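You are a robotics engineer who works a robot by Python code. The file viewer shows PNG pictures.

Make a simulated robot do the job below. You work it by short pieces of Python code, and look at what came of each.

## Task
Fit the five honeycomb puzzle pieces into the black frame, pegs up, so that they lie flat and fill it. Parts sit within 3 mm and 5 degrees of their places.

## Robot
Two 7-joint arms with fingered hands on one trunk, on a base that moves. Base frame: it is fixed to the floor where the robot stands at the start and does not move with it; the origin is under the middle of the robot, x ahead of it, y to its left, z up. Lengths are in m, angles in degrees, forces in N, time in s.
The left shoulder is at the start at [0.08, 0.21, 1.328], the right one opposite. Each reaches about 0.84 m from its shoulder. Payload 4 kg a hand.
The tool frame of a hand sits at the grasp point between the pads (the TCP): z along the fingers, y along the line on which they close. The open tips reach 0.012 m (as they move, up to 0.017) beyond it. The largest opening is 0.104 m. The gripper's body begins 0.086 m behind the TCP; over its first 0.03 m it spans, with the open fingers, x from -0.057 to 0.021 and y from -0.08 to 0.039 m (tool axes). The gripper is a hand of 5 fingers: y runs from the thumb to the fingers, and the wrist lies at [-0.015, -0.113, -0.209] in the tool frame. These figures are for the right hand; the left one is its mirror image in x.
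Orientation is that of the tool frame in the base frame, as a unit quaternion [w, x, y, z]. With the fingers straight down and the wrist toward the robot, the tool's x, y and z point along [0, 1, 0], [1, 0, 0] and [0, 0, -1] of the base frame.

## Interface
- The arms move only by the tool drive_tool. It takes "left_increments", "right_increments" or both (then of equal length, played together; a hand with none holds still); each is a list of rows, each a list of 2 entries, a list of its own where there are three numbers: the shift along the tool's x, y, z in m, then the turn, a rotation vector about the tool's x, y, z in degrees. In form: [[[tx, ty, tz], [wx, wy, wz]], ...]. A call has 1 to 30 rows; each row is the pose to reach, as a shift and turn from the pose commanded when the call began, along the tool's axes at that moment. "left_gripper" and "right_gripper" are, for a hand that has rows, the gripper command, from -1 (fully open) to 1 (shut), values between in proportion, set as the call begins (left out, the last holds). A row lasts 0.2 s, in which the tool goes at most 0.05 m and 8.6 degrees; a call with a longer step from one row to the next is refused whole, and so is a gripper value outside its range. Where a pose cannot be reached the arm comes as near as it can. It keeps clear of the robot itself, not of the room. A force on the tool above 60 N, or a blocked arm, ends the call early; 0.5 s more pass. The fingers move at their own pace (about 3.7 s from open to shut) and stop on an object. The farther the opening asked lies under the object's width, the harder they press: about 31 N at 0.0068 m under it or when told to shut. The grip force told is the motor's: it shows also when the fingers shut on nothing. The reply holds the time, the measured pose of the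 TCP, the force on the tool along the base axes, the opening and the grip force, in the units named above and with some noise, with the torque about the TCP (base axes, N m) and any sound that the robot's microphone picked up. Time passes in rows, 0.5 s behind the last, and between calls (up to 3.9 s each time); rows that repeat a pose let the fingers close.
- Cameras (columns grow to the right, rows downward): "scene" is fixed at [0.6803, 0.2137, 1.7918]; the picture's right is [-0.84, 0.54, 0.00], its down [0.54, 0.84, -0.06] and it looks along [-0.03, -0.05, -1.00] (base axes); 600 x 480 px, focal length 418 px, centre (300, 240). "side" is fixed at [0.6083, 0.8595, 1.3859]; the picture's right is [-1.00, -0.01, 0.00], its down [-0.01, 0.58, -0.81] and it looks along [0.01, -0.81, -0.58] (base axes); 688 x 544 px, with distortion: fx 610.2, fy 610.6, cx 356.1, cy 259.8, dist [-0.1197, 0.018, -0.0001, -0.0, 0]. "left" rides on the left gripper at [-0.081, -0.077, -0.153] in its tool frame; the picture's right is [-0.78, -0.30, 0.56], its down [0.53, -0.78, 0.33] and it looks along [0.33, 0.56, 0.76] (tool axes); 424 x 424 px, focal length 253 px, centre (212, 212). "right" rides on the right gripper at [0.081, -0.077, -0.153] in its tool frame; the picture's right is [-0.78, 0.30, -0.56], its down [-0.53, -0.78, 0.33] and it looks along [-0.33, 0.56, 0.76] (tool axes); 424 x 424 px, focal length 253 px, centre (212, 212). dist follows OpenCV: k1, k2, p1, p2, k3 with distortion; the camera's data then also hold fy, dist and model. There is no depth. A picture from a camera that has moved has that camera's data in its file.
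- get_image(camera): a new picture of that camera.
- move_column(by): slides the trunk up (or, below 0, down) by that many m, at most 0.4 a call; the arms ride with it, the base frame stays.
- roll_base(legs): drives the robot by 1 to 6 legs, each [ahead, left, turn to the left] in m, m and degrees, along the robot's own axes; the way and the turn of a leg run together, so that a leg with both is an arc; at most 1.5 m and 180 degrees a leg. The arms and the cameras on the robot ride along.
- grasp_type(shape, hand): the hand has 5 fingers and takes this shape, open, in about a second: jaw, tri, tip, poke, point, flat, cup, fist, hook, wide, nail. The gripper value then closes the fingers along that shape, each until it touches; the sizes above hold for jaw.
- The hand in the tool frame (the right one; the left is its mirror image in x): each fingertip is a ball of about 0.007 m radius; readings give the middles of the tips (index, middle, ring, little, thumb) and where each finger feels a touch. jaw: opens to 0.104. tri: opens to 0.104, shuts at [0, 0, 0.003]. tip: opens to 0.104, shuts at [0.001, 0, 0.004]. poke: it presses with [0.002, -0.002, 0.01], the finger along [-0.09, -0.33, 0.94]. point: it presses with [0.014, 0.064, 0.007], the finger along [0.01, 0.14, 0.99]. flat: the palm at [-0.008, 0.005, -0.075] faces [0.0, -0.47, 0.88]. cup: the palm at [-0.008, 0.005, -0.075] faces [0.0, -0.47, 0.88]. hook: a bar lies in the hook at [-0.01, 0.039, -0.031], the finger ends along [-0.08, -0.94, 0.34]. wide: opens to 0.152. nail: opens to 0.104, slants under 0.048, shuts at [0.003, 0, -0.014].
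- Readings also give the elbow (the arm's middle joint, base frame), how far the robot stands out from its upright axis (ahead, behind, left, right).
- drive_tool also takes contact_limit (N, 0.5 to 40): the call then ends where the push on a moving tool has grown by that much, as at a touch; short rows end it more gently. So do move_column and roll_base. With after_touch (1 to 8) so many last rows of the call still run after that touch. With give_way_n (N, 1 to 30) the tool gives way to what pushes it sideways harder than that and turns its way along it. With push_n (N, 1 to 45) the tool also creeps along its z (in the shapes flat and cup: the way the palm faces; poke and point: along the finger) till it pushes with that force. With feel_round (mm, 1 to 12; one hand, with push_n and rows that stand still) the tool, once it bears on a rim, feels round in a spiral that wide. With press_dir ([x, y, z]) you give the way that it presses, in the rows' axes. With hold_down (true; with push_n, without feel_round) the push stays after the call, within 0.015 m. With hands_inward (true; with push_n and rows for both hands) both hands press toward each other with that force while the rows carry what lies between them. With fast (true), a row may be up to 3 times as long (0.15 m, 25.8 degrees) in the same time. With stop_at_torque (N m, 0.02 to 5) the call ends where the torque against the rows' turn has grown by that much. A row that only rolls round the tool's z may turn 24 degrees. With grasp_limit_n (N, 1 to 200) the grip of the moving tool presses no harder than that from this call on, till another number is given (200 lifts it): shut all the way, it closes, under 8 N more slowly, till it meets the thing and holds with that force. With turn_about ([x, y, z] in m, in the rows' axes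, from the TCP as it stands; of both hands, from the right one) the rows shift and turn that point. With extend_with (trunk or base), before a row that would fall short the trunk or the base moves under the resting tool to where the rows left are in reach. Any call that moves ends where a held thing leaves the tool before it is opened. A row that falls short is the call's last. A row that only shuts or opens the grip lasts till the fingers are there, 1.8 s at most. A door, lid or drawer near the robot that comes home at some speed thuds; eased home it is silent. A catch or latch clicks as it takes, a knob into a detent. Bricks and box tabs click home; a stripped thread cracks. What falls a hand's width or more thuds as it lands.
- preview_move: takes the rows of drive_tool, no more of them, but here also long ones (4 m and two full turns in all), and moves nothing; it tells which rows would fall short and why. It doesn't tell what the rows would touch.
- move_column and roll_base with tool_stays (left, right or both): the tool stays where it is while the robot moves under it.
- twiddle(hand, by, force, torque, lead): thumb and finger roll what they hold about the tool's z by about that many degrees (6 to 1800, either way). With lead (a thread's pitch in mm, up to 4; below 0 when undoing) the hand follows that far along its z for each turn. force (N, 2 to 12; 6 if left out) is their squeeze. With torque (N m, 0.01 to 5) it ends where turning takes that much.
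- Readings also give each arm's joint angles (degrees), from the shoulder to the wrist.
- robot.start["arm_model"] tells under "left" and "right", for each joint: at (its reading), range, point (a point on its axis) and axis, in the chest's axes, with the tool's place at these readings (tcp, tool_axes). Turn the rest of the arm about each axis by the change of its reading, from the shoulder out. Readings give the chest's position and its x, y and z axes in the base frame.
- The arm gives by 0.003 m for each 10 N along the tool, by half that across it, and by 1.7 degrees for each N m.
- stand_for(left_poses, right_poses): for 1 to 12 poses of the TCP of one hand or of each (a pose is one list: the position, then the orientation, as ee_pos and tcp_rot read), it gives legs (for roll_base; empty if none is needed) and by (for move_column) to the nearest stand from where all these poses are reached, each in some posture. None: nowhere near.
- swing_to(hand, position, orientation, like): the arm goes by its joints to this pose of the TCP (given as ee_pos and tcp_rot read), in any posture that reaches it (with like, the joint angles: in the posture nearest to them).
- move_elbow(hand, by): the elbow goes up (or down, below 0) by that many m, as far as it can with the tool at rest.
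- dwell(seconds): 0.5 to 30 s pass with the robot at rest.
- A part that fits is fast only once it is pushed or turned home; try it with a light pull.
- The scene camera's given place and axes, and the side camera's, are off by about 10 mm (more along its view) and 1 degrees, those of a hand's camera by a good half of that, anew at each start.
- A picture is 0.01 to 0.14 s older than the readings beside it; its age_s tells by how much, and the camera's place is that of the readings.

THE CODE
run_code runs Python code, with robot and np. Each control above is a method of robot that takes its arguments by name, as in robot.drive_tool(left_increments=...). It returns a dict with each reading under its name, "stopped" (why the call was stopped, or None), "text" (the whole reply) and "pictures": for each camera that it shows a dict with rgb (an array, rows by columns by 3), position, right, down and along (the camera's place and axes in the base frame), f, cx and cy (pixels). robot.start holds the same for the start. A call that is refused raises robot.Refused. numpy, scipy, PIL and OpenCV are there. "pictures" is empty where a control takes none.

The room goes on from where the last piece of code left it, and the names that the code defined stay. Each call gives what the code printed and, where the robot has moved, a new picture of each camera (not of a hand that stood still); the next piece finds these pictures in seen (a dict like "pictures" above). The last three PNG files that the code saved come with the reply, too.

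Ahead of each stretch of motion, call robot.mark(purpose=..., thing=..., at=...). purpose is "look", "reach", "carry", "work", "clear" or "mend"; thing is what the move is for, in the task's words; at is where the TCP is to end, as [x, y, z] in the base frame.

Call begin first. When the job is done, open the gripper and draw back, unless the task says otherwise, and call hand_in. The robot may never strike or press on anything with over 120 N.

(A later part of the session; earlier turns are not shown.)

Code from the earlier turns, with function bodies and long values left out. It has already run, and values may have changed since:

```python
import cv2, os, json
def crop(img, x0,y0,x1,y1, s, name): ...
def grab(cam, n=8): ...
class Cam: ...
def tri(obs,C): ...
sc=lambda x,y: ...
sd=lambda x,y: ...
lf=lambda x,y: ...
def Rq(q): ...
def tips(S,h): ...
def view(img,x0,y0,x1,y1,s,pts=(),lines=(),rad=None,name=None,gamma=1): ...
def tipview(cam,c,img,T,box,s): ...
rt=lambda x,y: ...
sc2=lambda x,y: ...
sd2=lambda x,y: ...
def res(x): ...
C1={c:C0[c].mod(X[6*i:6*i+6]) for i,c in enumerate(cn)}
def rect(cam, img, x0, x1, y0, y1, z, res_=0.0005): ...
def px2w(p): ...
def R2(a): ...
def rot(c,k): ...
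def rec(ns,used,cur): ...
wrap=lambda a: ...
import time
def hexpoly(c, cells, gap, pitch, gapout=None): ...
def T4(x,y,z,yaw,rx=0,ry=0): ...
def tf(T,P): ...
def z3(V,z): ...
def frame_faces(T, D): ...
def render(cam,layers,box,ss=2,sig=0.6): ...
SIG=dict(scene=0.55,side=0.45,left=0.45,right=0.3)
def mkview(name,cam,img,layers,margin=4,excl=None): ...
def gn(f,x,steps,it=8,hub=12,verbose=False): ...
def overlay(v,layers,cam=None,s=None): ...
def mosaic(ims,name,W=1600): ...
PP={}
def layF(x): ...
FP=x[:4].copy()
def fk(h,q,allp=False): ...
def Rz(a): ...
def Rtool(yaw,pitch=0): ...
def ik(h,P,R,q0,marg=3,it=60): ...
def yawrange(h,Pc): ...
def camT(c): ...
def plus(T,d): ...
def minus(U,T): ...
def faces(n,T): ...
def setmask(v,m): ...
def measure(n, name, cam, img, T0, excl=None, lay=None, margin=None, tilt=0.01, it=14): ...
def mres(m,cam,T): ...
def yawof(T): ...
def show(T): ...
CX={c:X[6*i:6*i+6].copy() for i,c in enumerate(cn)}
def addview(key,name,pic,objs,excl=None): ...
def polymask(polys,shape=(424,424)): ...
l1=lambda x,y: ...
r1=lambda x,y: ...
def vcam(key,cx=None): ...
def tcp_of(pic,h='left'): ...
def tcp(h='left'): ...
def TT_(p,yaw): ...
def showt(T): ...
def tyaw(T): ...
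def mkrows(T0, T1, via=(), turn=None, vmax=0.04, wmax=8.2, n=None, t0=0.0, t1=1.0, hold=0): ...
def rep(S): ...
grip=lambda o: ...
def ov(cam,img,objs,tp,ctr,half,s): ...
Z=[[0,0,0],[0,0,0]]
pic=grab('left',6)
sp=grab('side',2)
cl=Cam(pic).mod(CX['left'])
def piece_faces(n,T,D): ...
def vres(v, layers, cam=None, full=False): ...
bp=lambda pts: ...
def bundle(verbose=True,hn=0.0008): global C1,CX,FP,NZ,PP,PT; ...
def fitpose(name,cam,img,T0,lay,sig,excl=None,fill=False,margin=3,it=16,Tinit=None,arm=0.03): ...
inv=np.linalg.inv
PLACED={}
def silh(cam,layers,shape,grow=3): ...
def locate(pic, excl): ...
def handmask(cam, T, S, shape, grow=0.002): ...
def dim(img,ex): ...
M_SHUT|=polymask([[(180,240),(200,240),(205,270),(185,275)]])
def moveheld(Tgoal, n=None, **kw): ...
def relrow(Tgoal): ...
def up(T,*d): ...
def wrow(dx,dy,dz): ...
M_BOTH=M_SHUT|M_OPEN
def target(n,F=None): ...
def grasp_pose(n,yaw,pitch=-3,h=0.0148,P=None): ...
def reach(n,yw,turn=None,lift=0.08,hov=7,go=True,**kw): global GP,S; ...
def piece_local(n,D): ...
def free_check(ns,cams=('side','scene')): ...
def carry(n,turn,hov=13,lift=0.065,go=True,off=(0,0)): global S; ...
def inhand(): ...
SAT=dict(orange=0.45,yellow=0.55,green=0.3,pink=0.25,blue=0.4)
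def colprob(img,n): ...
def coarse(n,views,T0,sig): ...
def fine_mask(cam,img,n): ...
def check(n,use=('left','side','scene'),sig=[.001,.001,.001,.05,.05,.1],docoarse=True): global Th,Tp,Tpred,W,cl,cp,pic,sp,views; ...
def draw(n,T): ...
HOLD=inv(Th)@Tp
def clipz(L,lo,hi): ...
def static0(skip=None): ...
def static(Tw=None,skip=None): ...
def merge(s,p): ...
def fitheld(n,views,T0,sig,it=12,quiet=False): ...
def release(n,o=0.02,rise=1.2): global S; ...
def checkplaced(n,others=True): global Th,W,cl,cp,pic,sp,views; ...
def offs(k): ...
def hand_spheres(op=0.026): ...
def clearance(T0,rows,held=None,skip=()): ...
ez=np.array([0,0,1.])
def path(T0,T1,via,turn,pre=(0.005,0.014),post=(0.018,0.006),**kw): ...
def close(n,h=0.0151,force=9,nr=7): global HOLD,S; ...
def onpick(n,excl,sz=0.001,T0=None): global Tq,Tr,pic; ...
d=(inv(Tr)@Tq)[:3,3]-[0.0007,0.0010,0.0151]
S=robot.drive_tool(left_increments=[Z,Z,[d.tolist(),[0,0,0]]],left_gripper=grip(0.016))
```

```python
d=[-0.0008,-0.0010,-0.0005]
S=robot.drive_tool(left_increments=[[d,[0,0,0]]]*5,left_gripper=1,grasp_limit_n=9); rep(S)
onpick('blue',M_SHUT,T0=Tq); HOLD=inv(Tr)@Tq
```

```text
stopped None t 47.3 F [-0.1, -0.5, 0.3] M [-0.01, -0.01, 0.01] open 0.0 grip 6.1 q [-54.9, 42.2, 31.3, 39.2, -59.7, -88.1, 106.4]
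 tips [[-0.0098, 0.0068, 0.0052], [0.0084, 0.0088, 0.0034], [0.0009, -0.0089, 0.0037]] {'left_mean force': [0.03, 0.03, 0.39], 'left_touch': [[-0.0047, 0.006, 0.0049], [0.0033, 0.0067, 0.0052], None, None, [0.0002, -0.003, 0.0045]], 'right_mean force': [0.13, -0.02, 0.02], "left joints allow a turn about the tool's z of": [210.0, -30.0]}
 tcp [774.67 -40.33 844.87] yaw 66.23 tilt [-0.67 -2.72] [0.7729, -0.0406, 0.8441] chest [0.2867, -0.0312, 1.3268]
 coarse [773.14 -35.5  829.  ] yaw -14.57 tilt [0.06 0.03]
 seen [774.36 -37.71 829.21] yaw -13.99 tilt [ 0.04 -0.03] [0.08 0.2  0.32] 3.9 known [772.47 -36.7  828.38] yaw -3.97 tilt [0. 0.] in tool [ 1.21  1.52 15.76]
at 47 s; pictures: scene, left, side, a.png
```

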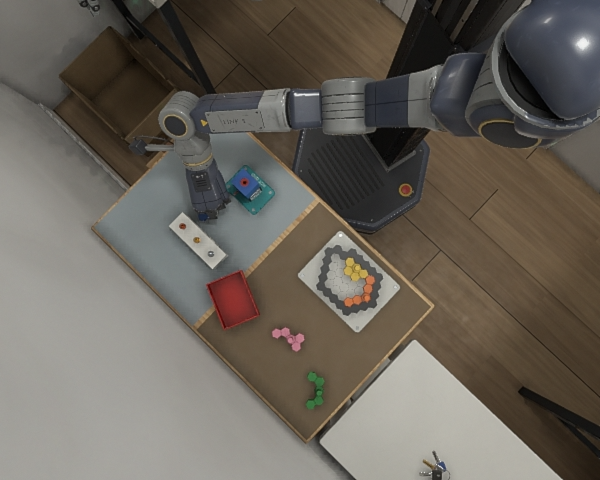

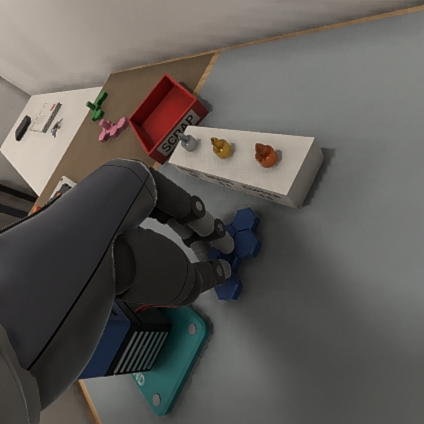

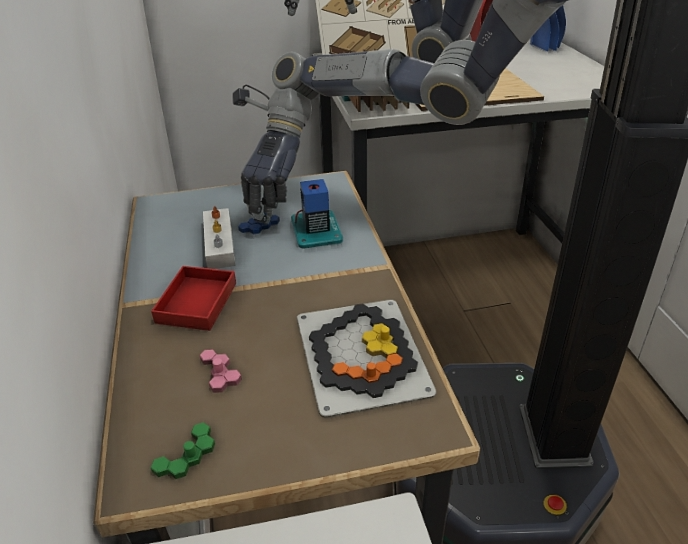

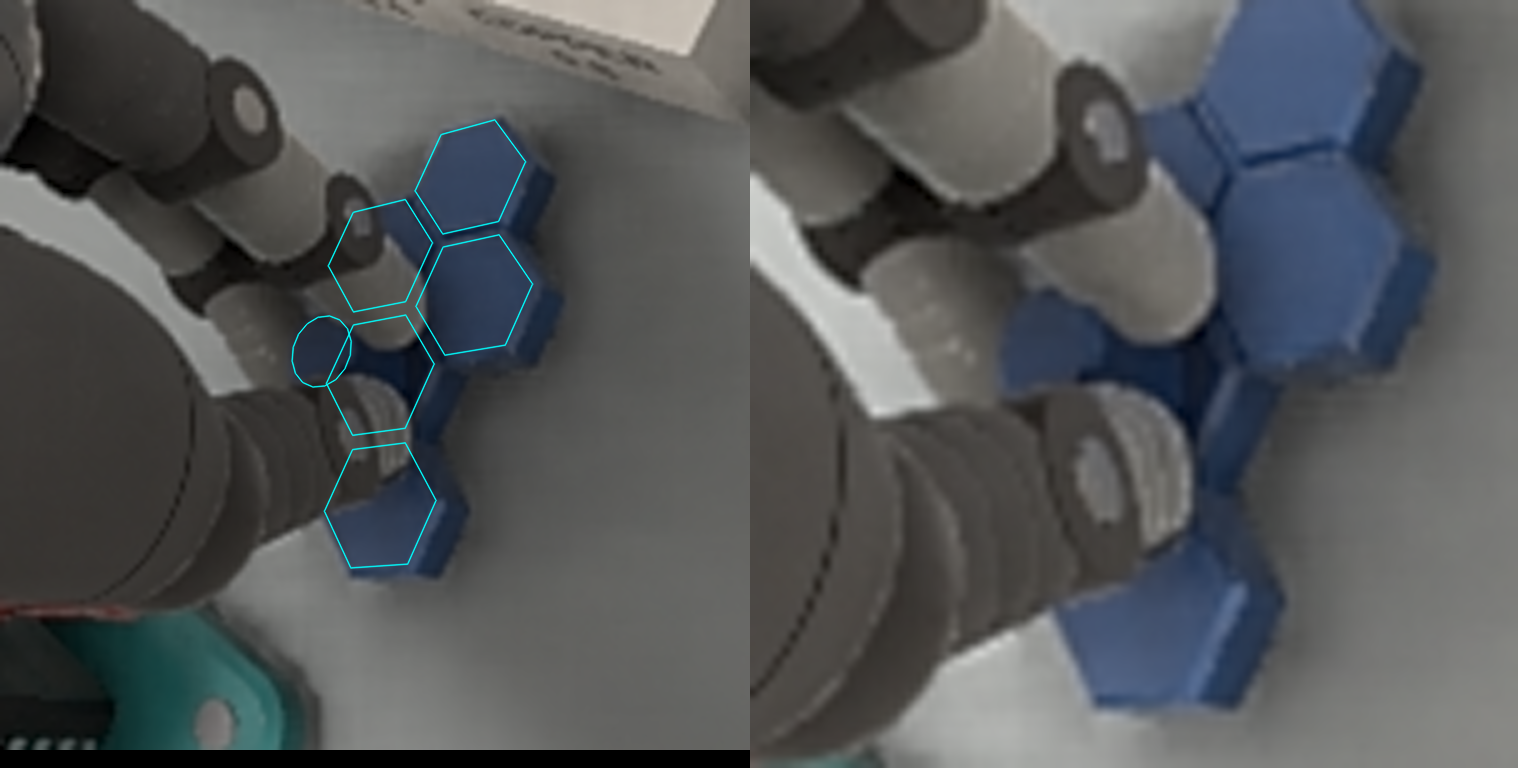

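```python
T0=tcp(); Tg=T4(*target('blue'))@inv(HOLD); T1=up(Tg,2,0,15); a=T0[:3,3]; b=T1[:3,3]
rows=path(T0,T1,[a+ez*0.06,a+ez*0.11,a+[0.03,0.06,0.14],b+ez*0.07,b+ez*0.04],-122.6,t0=0.15,t1=0.92,vmax=0.034,post=(0.014,0.005))
pv=robot.preview_move(left_increments=rows)['text']; cl_=clearance(T0,rows,'blue'); print(len(rows),cl_,pv.split('\n')[0],showt(T1))
if pv.startswith('every row') and cl_['tower']>=14:
    robot.mark(purpose='carry',thing='blue puzzle piece',at=Tg[:3,3].tolist())
    S=robot.drive_tool(left_increments=rows); rep(S)
    check('blue')
```

```text
24 {'tower': 16, 'wire': 21, 'block': 12, 'nozzles': 25, 'yellow': 17, 'orange': 43} every row is in reach [613.88 253.53 864.16] yaw -56.42 tilt [-1.88  2.05]
stopped None t 53.0 F [0.8, -0.4, 0.8] M [0.0, -0.01, -0.02] open 0.0 grip 9.1 q [-58.8, -34.6, 69.2, 96.0, 70.9, -69.8, -76.5]
 tips [[-0.0098, 0.0068, 0.0052], [0.0087, 0.008, 0.0039], [0.0005, -0.0075, 0.0025]] {'left_touch': [[-0.0056, 0.0056, 0.0051], [0.0042, 0.0054, 0.0056], None, None, [0.0, -0.0028, 0.0041]], "left joints allow a turn about the tool's z of": [80.0, -180.0]}
 tcp [612.25 253.3  862.54] yaw -56.51 tilt [-2.06  2.05] [0.6119, 0.2552, 0.8627] chest [0.2843, -0.0309, 1.3271]
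 hand corr [-1.4   1.12  0.21] [-0.13 -0.04  0.06] sd [0.03 0.01 0.04] 6.6
 pred [613.27 253.31 847.15] yaw -136.67 tilt [-0.22  0.13]
 coarse [614.81 252.21 849.84] yaw -136.21 tilt [ 5.29 -4.62]
 fit blue ['left', 'side'] [614.33 252.38 850.45] yaw -136.86 tilt [ 0.33 -5.22] sd [0.24 0.1  0.37] [0.5  0.88 0.39] 7.7 it 11
 goal [614.24 252.36 833.5 ] yaw -136.64 tilt [0. 0.]
 in hand [ 1.61  3.05 12.55] axis [-2.07  7.49] yaw -80.51
at 53 s; pictures: scene, left, side, a.png
```

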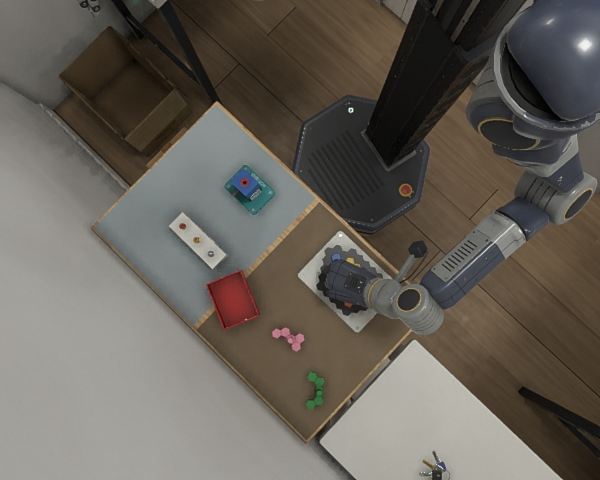

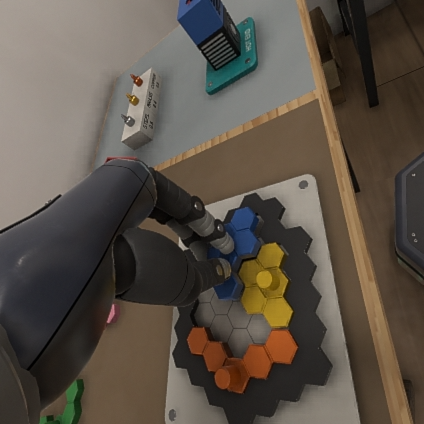

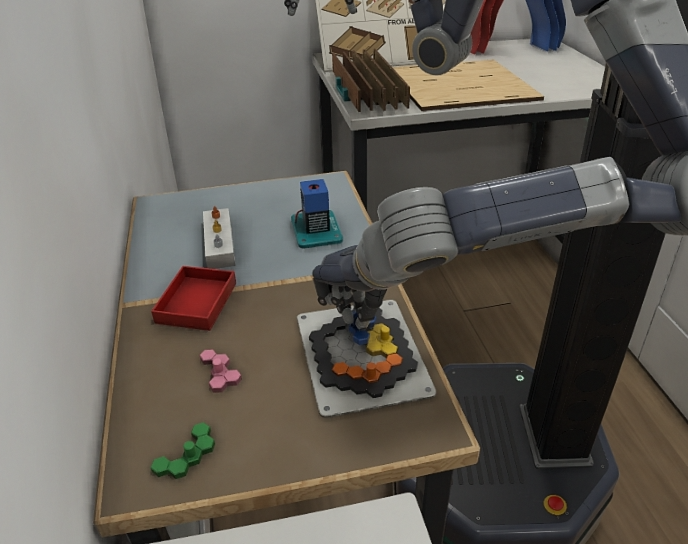

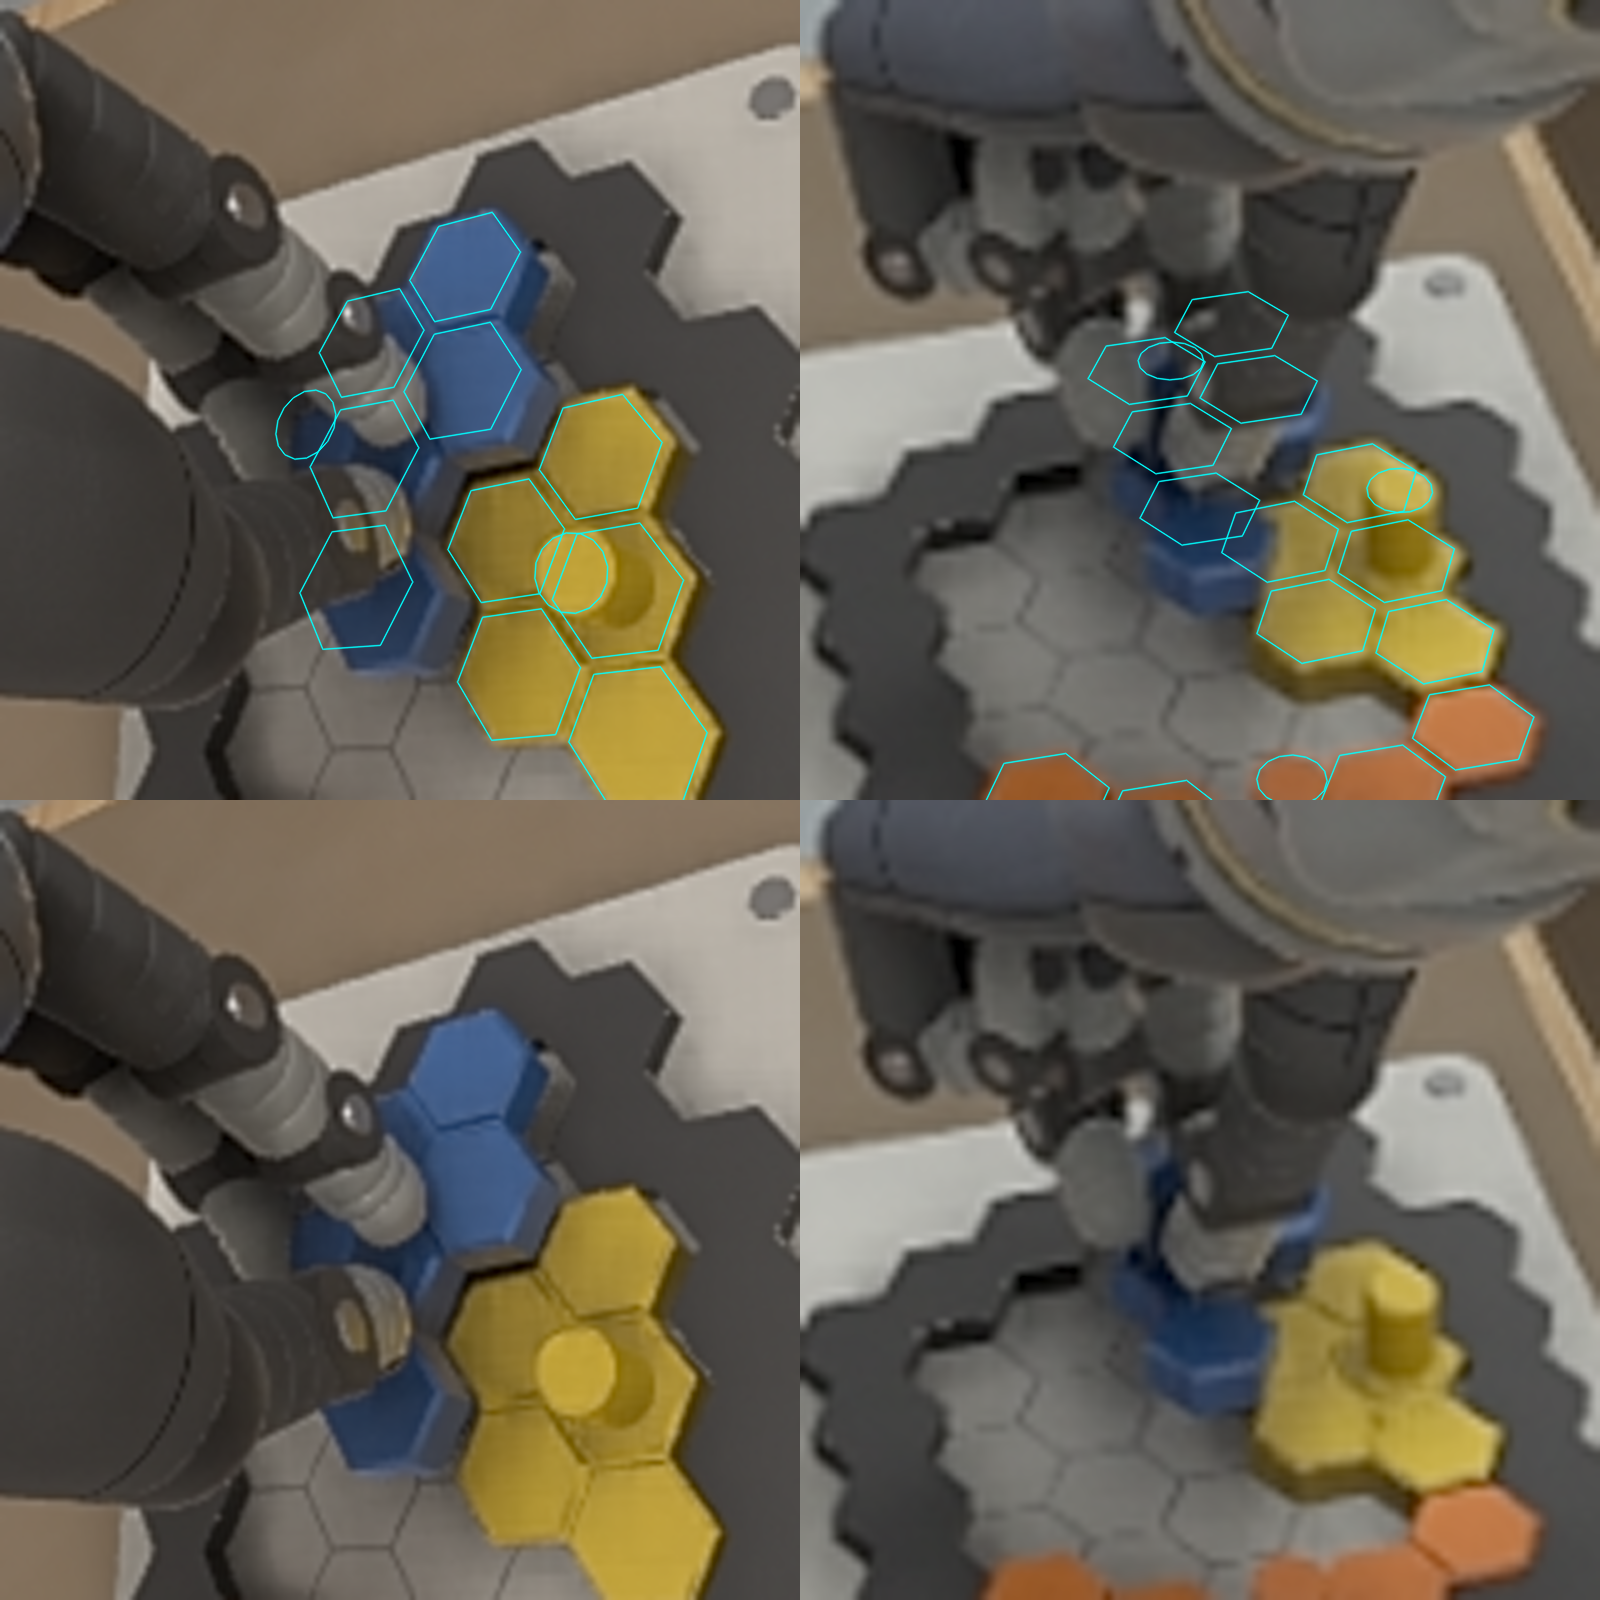

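```python
M_SHUT|=polymask([[(205,256),(224,256),(232,262),(232,275),(205,275)]])
views[0]=('left',cl,pic['rgb'],M_SHUT)
Tp=fitheld('blue',views,Tpred,[.001,.001,.001,.03,.03,.1]); inhand(); draw('blue',Tp)
fitheld('blue',views[:1],Tpred,[.001,.001,.0003,.03,.03,.1]);
for k in PLACED: PLACED[k]=fitheld(k,[(a_,b_,c_,d_|silh(b_,faces('blue',Tp),d_.shape,1)) for a_,b_,c_,d_ in views[:2]],PLACED[k],[.001,.001,.0005,.005,.005,.05],quiet=True); offs(k)
```

```text
fit blue ['left', 'side'] [612.99 253.36 848.18] yaw -135.43 tilt [ 0.34 -0.45] sd [0.14 0.08 0.21] [0.36 0.55 0.25] 5.9 it 6
 in hand [ 1.01  1.37 14.72] axis [0.57 3.53] yaw -78.99
 fit blue ['left'] [613.48 253.19 847.45] yaw -135.70 tilt [ 0.2  -0.08] sd [0.17 0.08 0.23] [0.48 0.59 0.32] 6.2 it 4
   yellow off mm [1.24 0.23 0.44] yaw 2.66 tilt [-0.06  0.16]
   orange off mm [ 0.19 -0.21  0.24] yaw -0.94 tilt [-0.04  0.  ]
at 53 s; pictures: a.png
```

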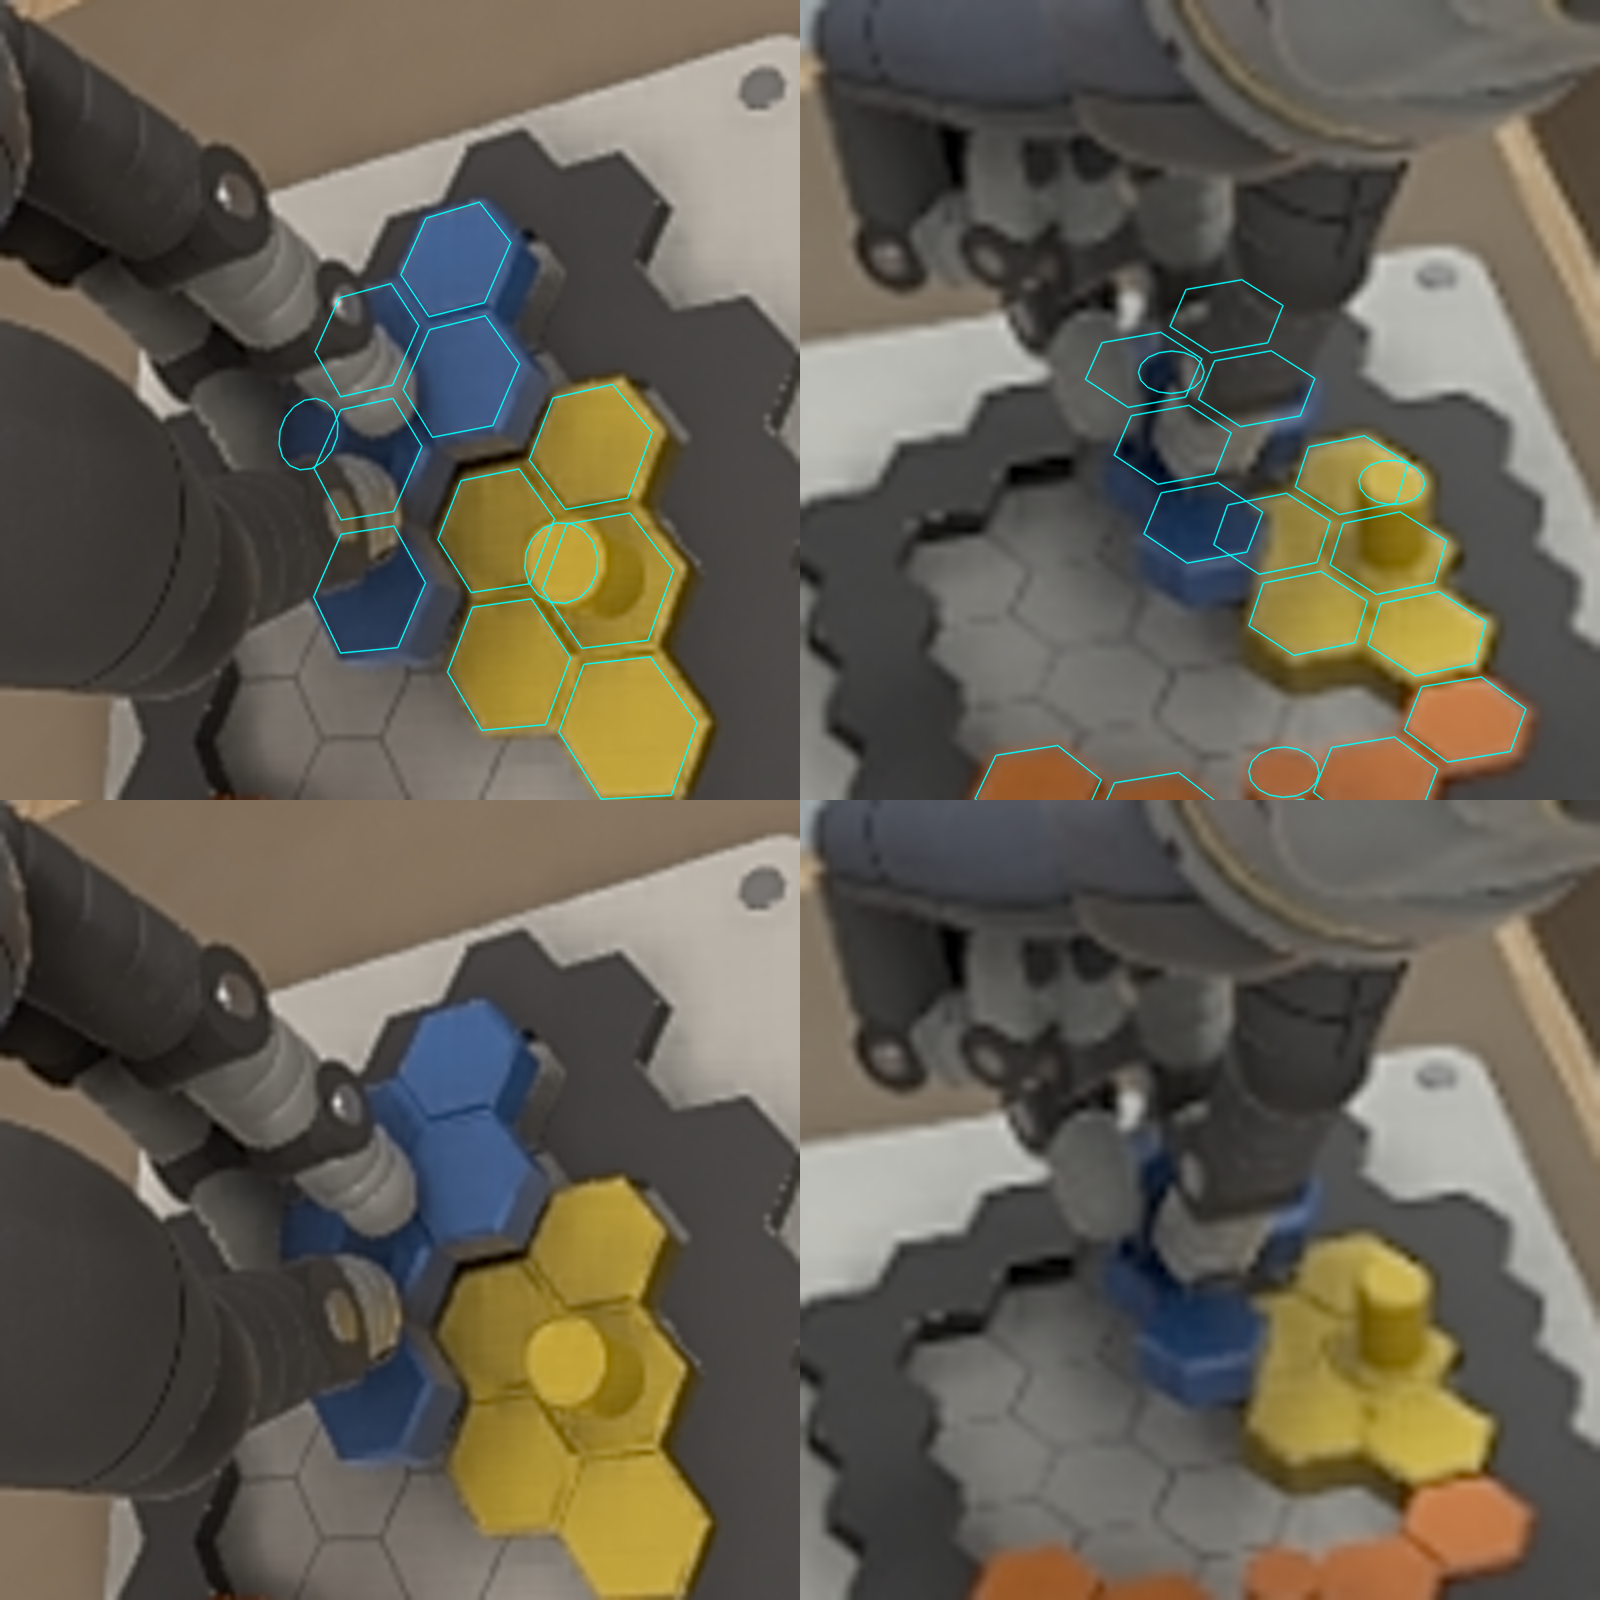

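```python
ZTOP=0.8337; HOLD=inv(Th)@Tp; G=T4(*target('blue'))
rows=[relrow(up(G,1.2,1.1,13.2)),relrow(up(G,3.0,1.2,11)),relrow(up(G,3.0,1.2,8.3)),relrow(up(G,3.0,1.2,6.6))]
S=robot.drive_tool(left_increments=rows,contact_limit=2.5); rep(S)
def others(n):
    for k in PLACED:
        if k==n: continue
        vw=[('left',cl,pic['rgb'],M_SHUT),('side',C1['side'],sp['rgb'],fine_mask(C1['side'],sp['rgb'],k)),('scene',C1['scene'],cp['rgb'],fine_mask(C1['scene'],cp['rgb'],k))]
        PLACED[k]=fitheld(k,[(a_,b_,c_,d_|silh(b_,[clipz(faces(n,Tp)[0],ZTOP-0.001,9)]+faces(n,Tp)[1:],d_.shape,1)) for a_,b_,c_,d_ in vw],PLACED[k],[.001,.001,.0005,.008,.008,.05],quiet=True); offs(k)
check('blue',sig=[.0005,.0005,.0005,.02,.02,.05],docoarse=False); others('blue')
```

```text
stopped None t 54.1 F [-0.3, 0.0, 0.0] M [-0.02, -0.01, 0.03] open 0.0 grip 8.5 q [-60.3, -33.9, 70.1, 93.8, 71.4, -69.5, -78.6]
 tips [[-0.0098, 0.0068, 0.0052], [0.0087, 0.008, 0.0039], [0.0005, -0.0075, 0.0025]] {'left_touch': [[-0.0063, 0.0052, 0.0053], [0.0051, 0.0063, 0.0048], None, None, [0.0005, -0.0036, 0.0041]], "left joints allow a turn about the tool's z of": [70.0, -180.0]}
 tcp [616.88 254.61 857.  ] yaw -57.47 tilt [-2.4  2.3] [0.6167, 0.2543, 0.8564] chest [0.2843, -0.0309, 1.3271]
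 hand corr [-1.03 -0.65 -1.53] [-0.05  0.63 -0.11] sd [0.04 0.02 0.07] 8.9
 pred [618.19 252.75 840.79] yaw -136.56 tilt [ 0.62 -0.32]
 fit blue ['left', 'side'] [617.96 252.82 841.25] yaw -136.21 tilt [ 0.47 -0.94] sd [0.13 0.09 0.21] [0.35 0.53 0.25] 6.4 it 4
 goal [614.24 252.36 833.7 ] yaw -136.64 tilt [0. 0.]
 in hand [ 0.85  1.22 14.24] axis [0.11 3.98] yaw -78.65
   yellow off mm [0.91 0.08 0.42] yaw 2.46 tilt [-1.36  0.2 ]
   orange off mm [ 0.81 -0.31  0.21] yaw -1.21 tilt [ 0.13 -0.  ]
at 54 s; pictures: scene, left, side, a.png
```

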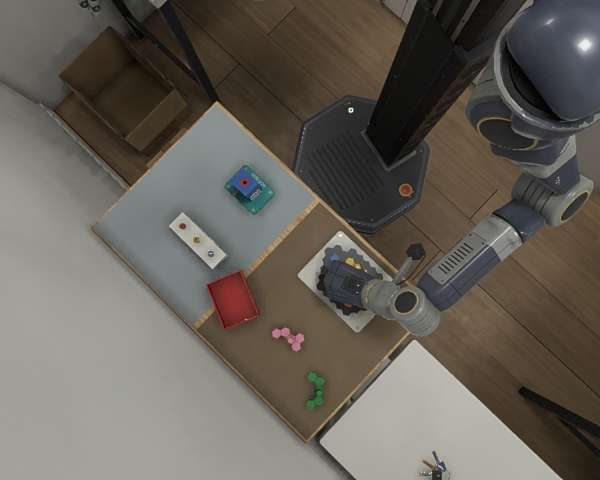

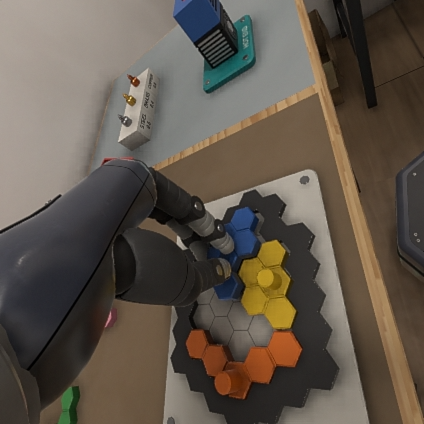

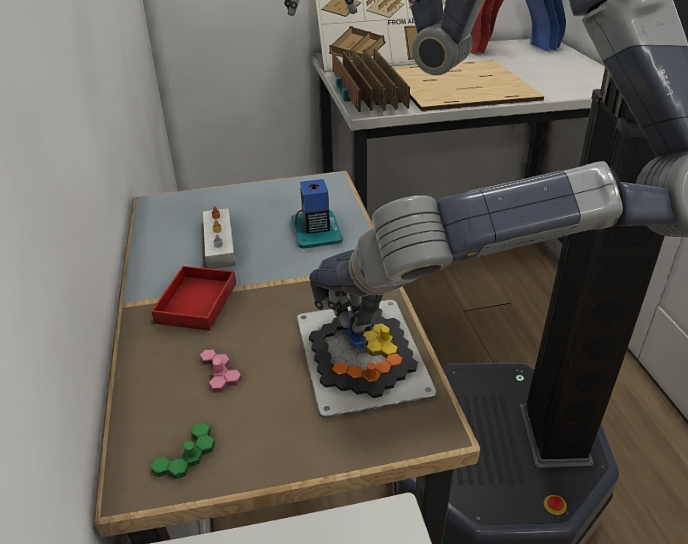

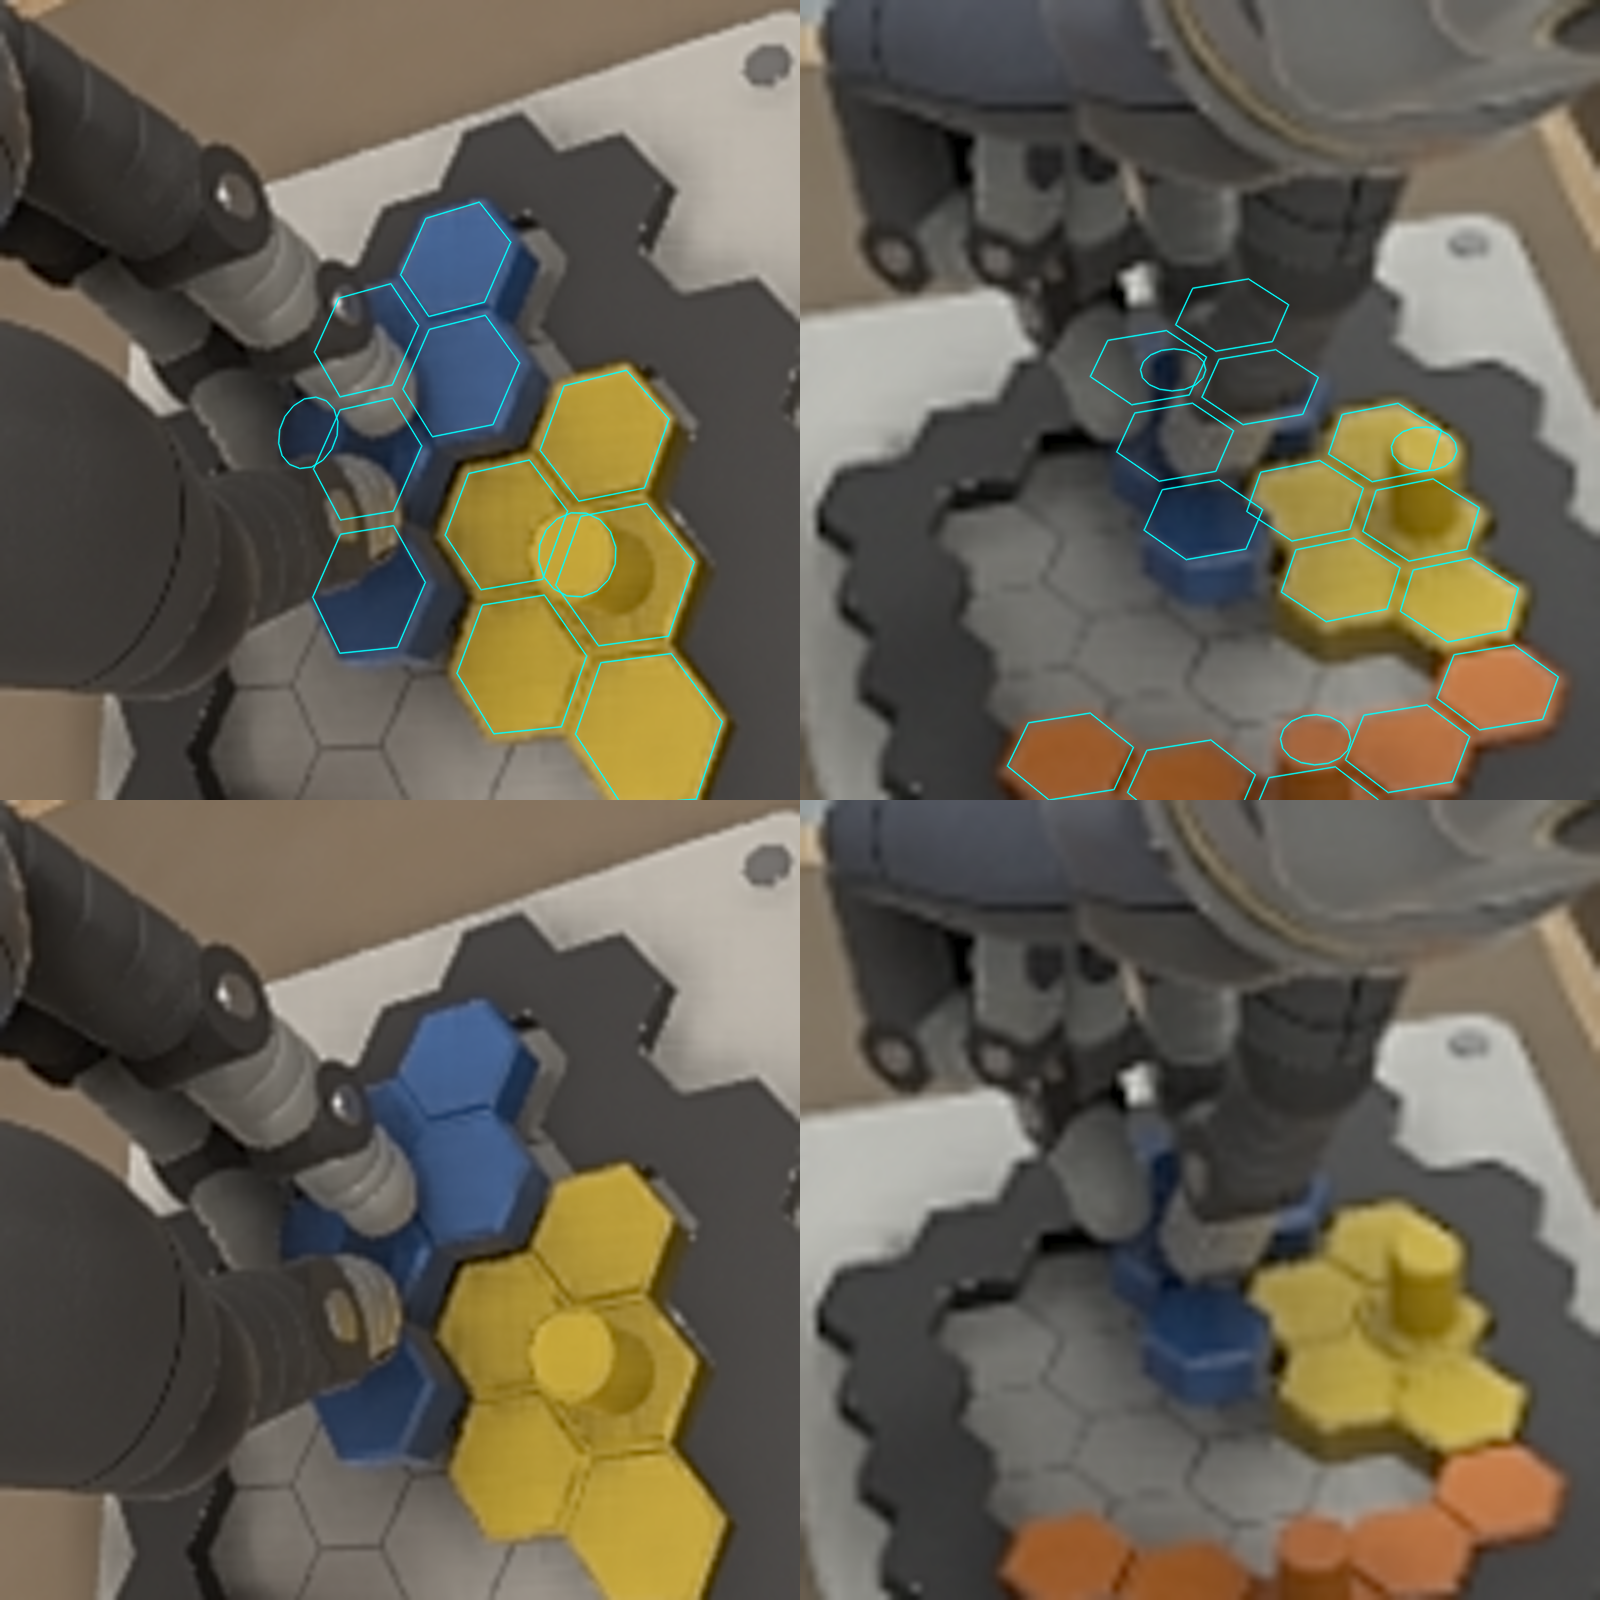

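```python
SIG['blur']=1.8
def locate(pic,excl):
    cam=Cam(pic).mod(CX['left']); Tc=T4(*tf(T4(*FP),[0.055,0,0]),0); lay=lambda T:static(T@inv(Tc))
    ex2=cv2.dilate(excl.astype(np.uint8),np.ones((5,5),np.uint8))>0
    m=fitpose('blur',cam,cv2.GaussianBlur(pic['rgb'],(0,0),1.75),Tc,lay,[.002,.002,.001,.0003,.0003,.001],ex2,fill=True,margin=5,arm=0.06,it=3)
    m=fitpose('left',cam,pic['rgb'],Tc,lay,[.0015,.0015,.001,.0015,.0015,.003],excl,fill=True,margin=3,arm=0.06,it=10,Tinit=m['T'])
    W=Tc@inv(m['T']); U=W@camT(cam); cam.R=U[:3,:3]; cam.t=U[:3,3]
    print(' hand corr',(-minus(m['T'],Tc)[:3]*1000).round(2),np.degrees(-minus(m['T'],Tc)[3:]).round(2),'sd',(m['sd'][:3]*1000).round(2),round(m['rms'],1))
    return cam,W
t=time.time(); check('blue',sig=[.0005,.0005,.0005,.02,.02,.05],docoarse=False); others('blue'); print(time.time()-t)
```

```text
hand corr [-2.04 -0.79 -1.29] [ 0.03 -0.02 -0.01] sd [0.02 0.01 0.04] 6.4
 pred [617.04 252.61 841.1 ] yaw -136.46 tilt [-0.04 -0.4 ]
 fit blue ['left', 'side'] [617.24 252.42 840.86] yaw -136.41 tilt [-0.22 -0.66] sd [0.11 0.07 0.17] [0.31 0.45 0.22] 5.3 it 4
 goal [614.24 252.36 833.7 ] yaw -136.64 tilt [0. 0.]
 in hand [ 1.07  1.63 14.98] axis [0.28 3.66] yaw -78.95
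   yellow off mm [1.15 0.02 0.17] yaw 2.5 tilt [0.09 0.17]
   orange off mm [ 0.27 -0.34  0.02] yaw -1.07 tilt [-0.07 -0.12]
27.64868927001953
at 54 s; pictures: a.png
```

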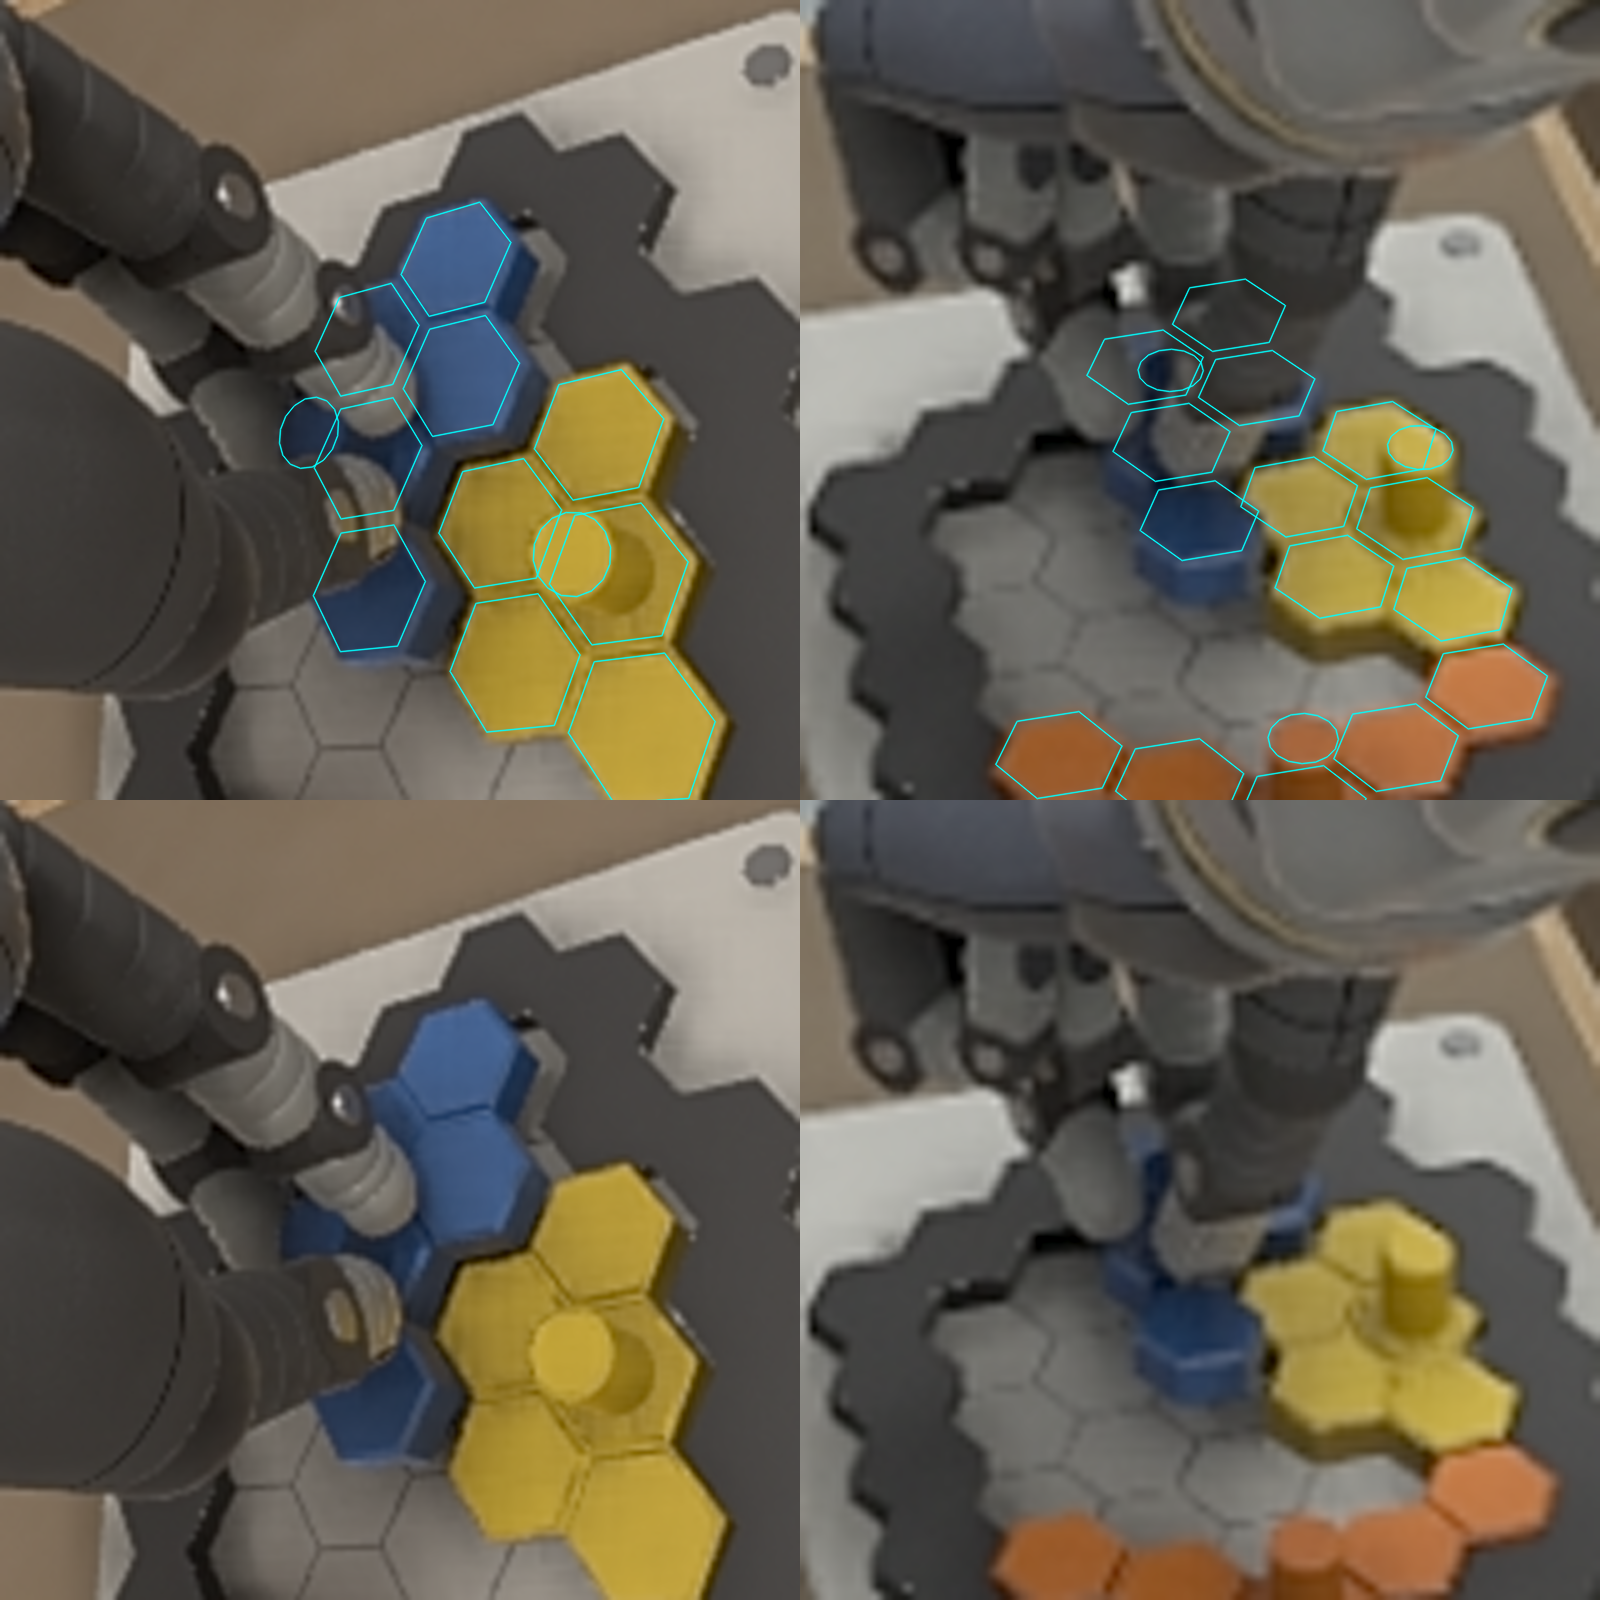

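```python
Tp=plus(Tp,0.5*minus(Tpred,Tp)); HOLD=inv(Th)@Tp
robot.mark(purpose='work',thing='blue puzzle piece',at=(G@inv(HOLD))[:3,3].tolist())
rows=[relrow(up(G,2.3,0.2,6.6)),relrow(up(G,1.2,0.1,6.3)),relrow(up(G,0.3,0,6.2)),relrow(up(G,-0.3,-0.1,6.1))]
S=robot.drive_tool(left_increments=rows,contact_limit=3); rep(S)
check('blue',sig=[.0005,.0005,.0005,.02,.02,.05],docoarse=False); others('blue'); draw('blue',Tp)
```

```text
stopped None t 55.2 F [-0.1, 1.0, -0.2] M [-0.03, 0.0, 0.04] open 0.0 grip 9.0 q [-59.9, -33.9, 69.9, 93.1, 72.5, -69.8, -80.1]
 tips [[-0.0084, 0.0075, 0.0055], [0.0087, 0.008, 0.0039], [0.0005, -0.0075, 0.0025]] {'left_touch': [[-0.0063, 0.0045, 0.0056], [0.0051, 0.0063, 0.0054], None, None, [0.0003, -0.0028, 0.0034]], "left joints allow a turn about the tool's z of": [70.0, -180.0]}
 tcp [614.72 254.39 853.27] yaw -57.90 tilt [-2.48  3.03] [0.6148, 0.2555, 0.8532] chest [0.2843, -0.0309, 1.3271]
 hand corr [-2.17 -0.83  0.15] [-0.06  0.05  0.03] sd [0.02 0.01 0.04] 6.6
 pred [614.9  252.08 838.73] yaw -136.84 tilt [-0.15  0.27]
 fit blue ['left', 'side'] [614.86 252.01 839.09] yaw -136.99 tilt [-1.31  0.2 ] sd [0.07 0.06 0.16] [0.26 0.44 0.17] 5.1 it 4
 goal [614.24 252.36 833.7 ] yaw -136.64 tilt [0. 0.]
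 in hand [ 0.98  1.56 14.49] axis [-0.59  3.04] yaw -79.15
   yellow off mm [ 0.88 -0.2  -0.04] yaw 1.44 tilt [0.19 0.53]
   orange off mm [ 0.25 -0.29 -0.03] yaw -1.0 tilt [-0.08  0.09]
at 55 s; pictures: scene, side, a.png
```

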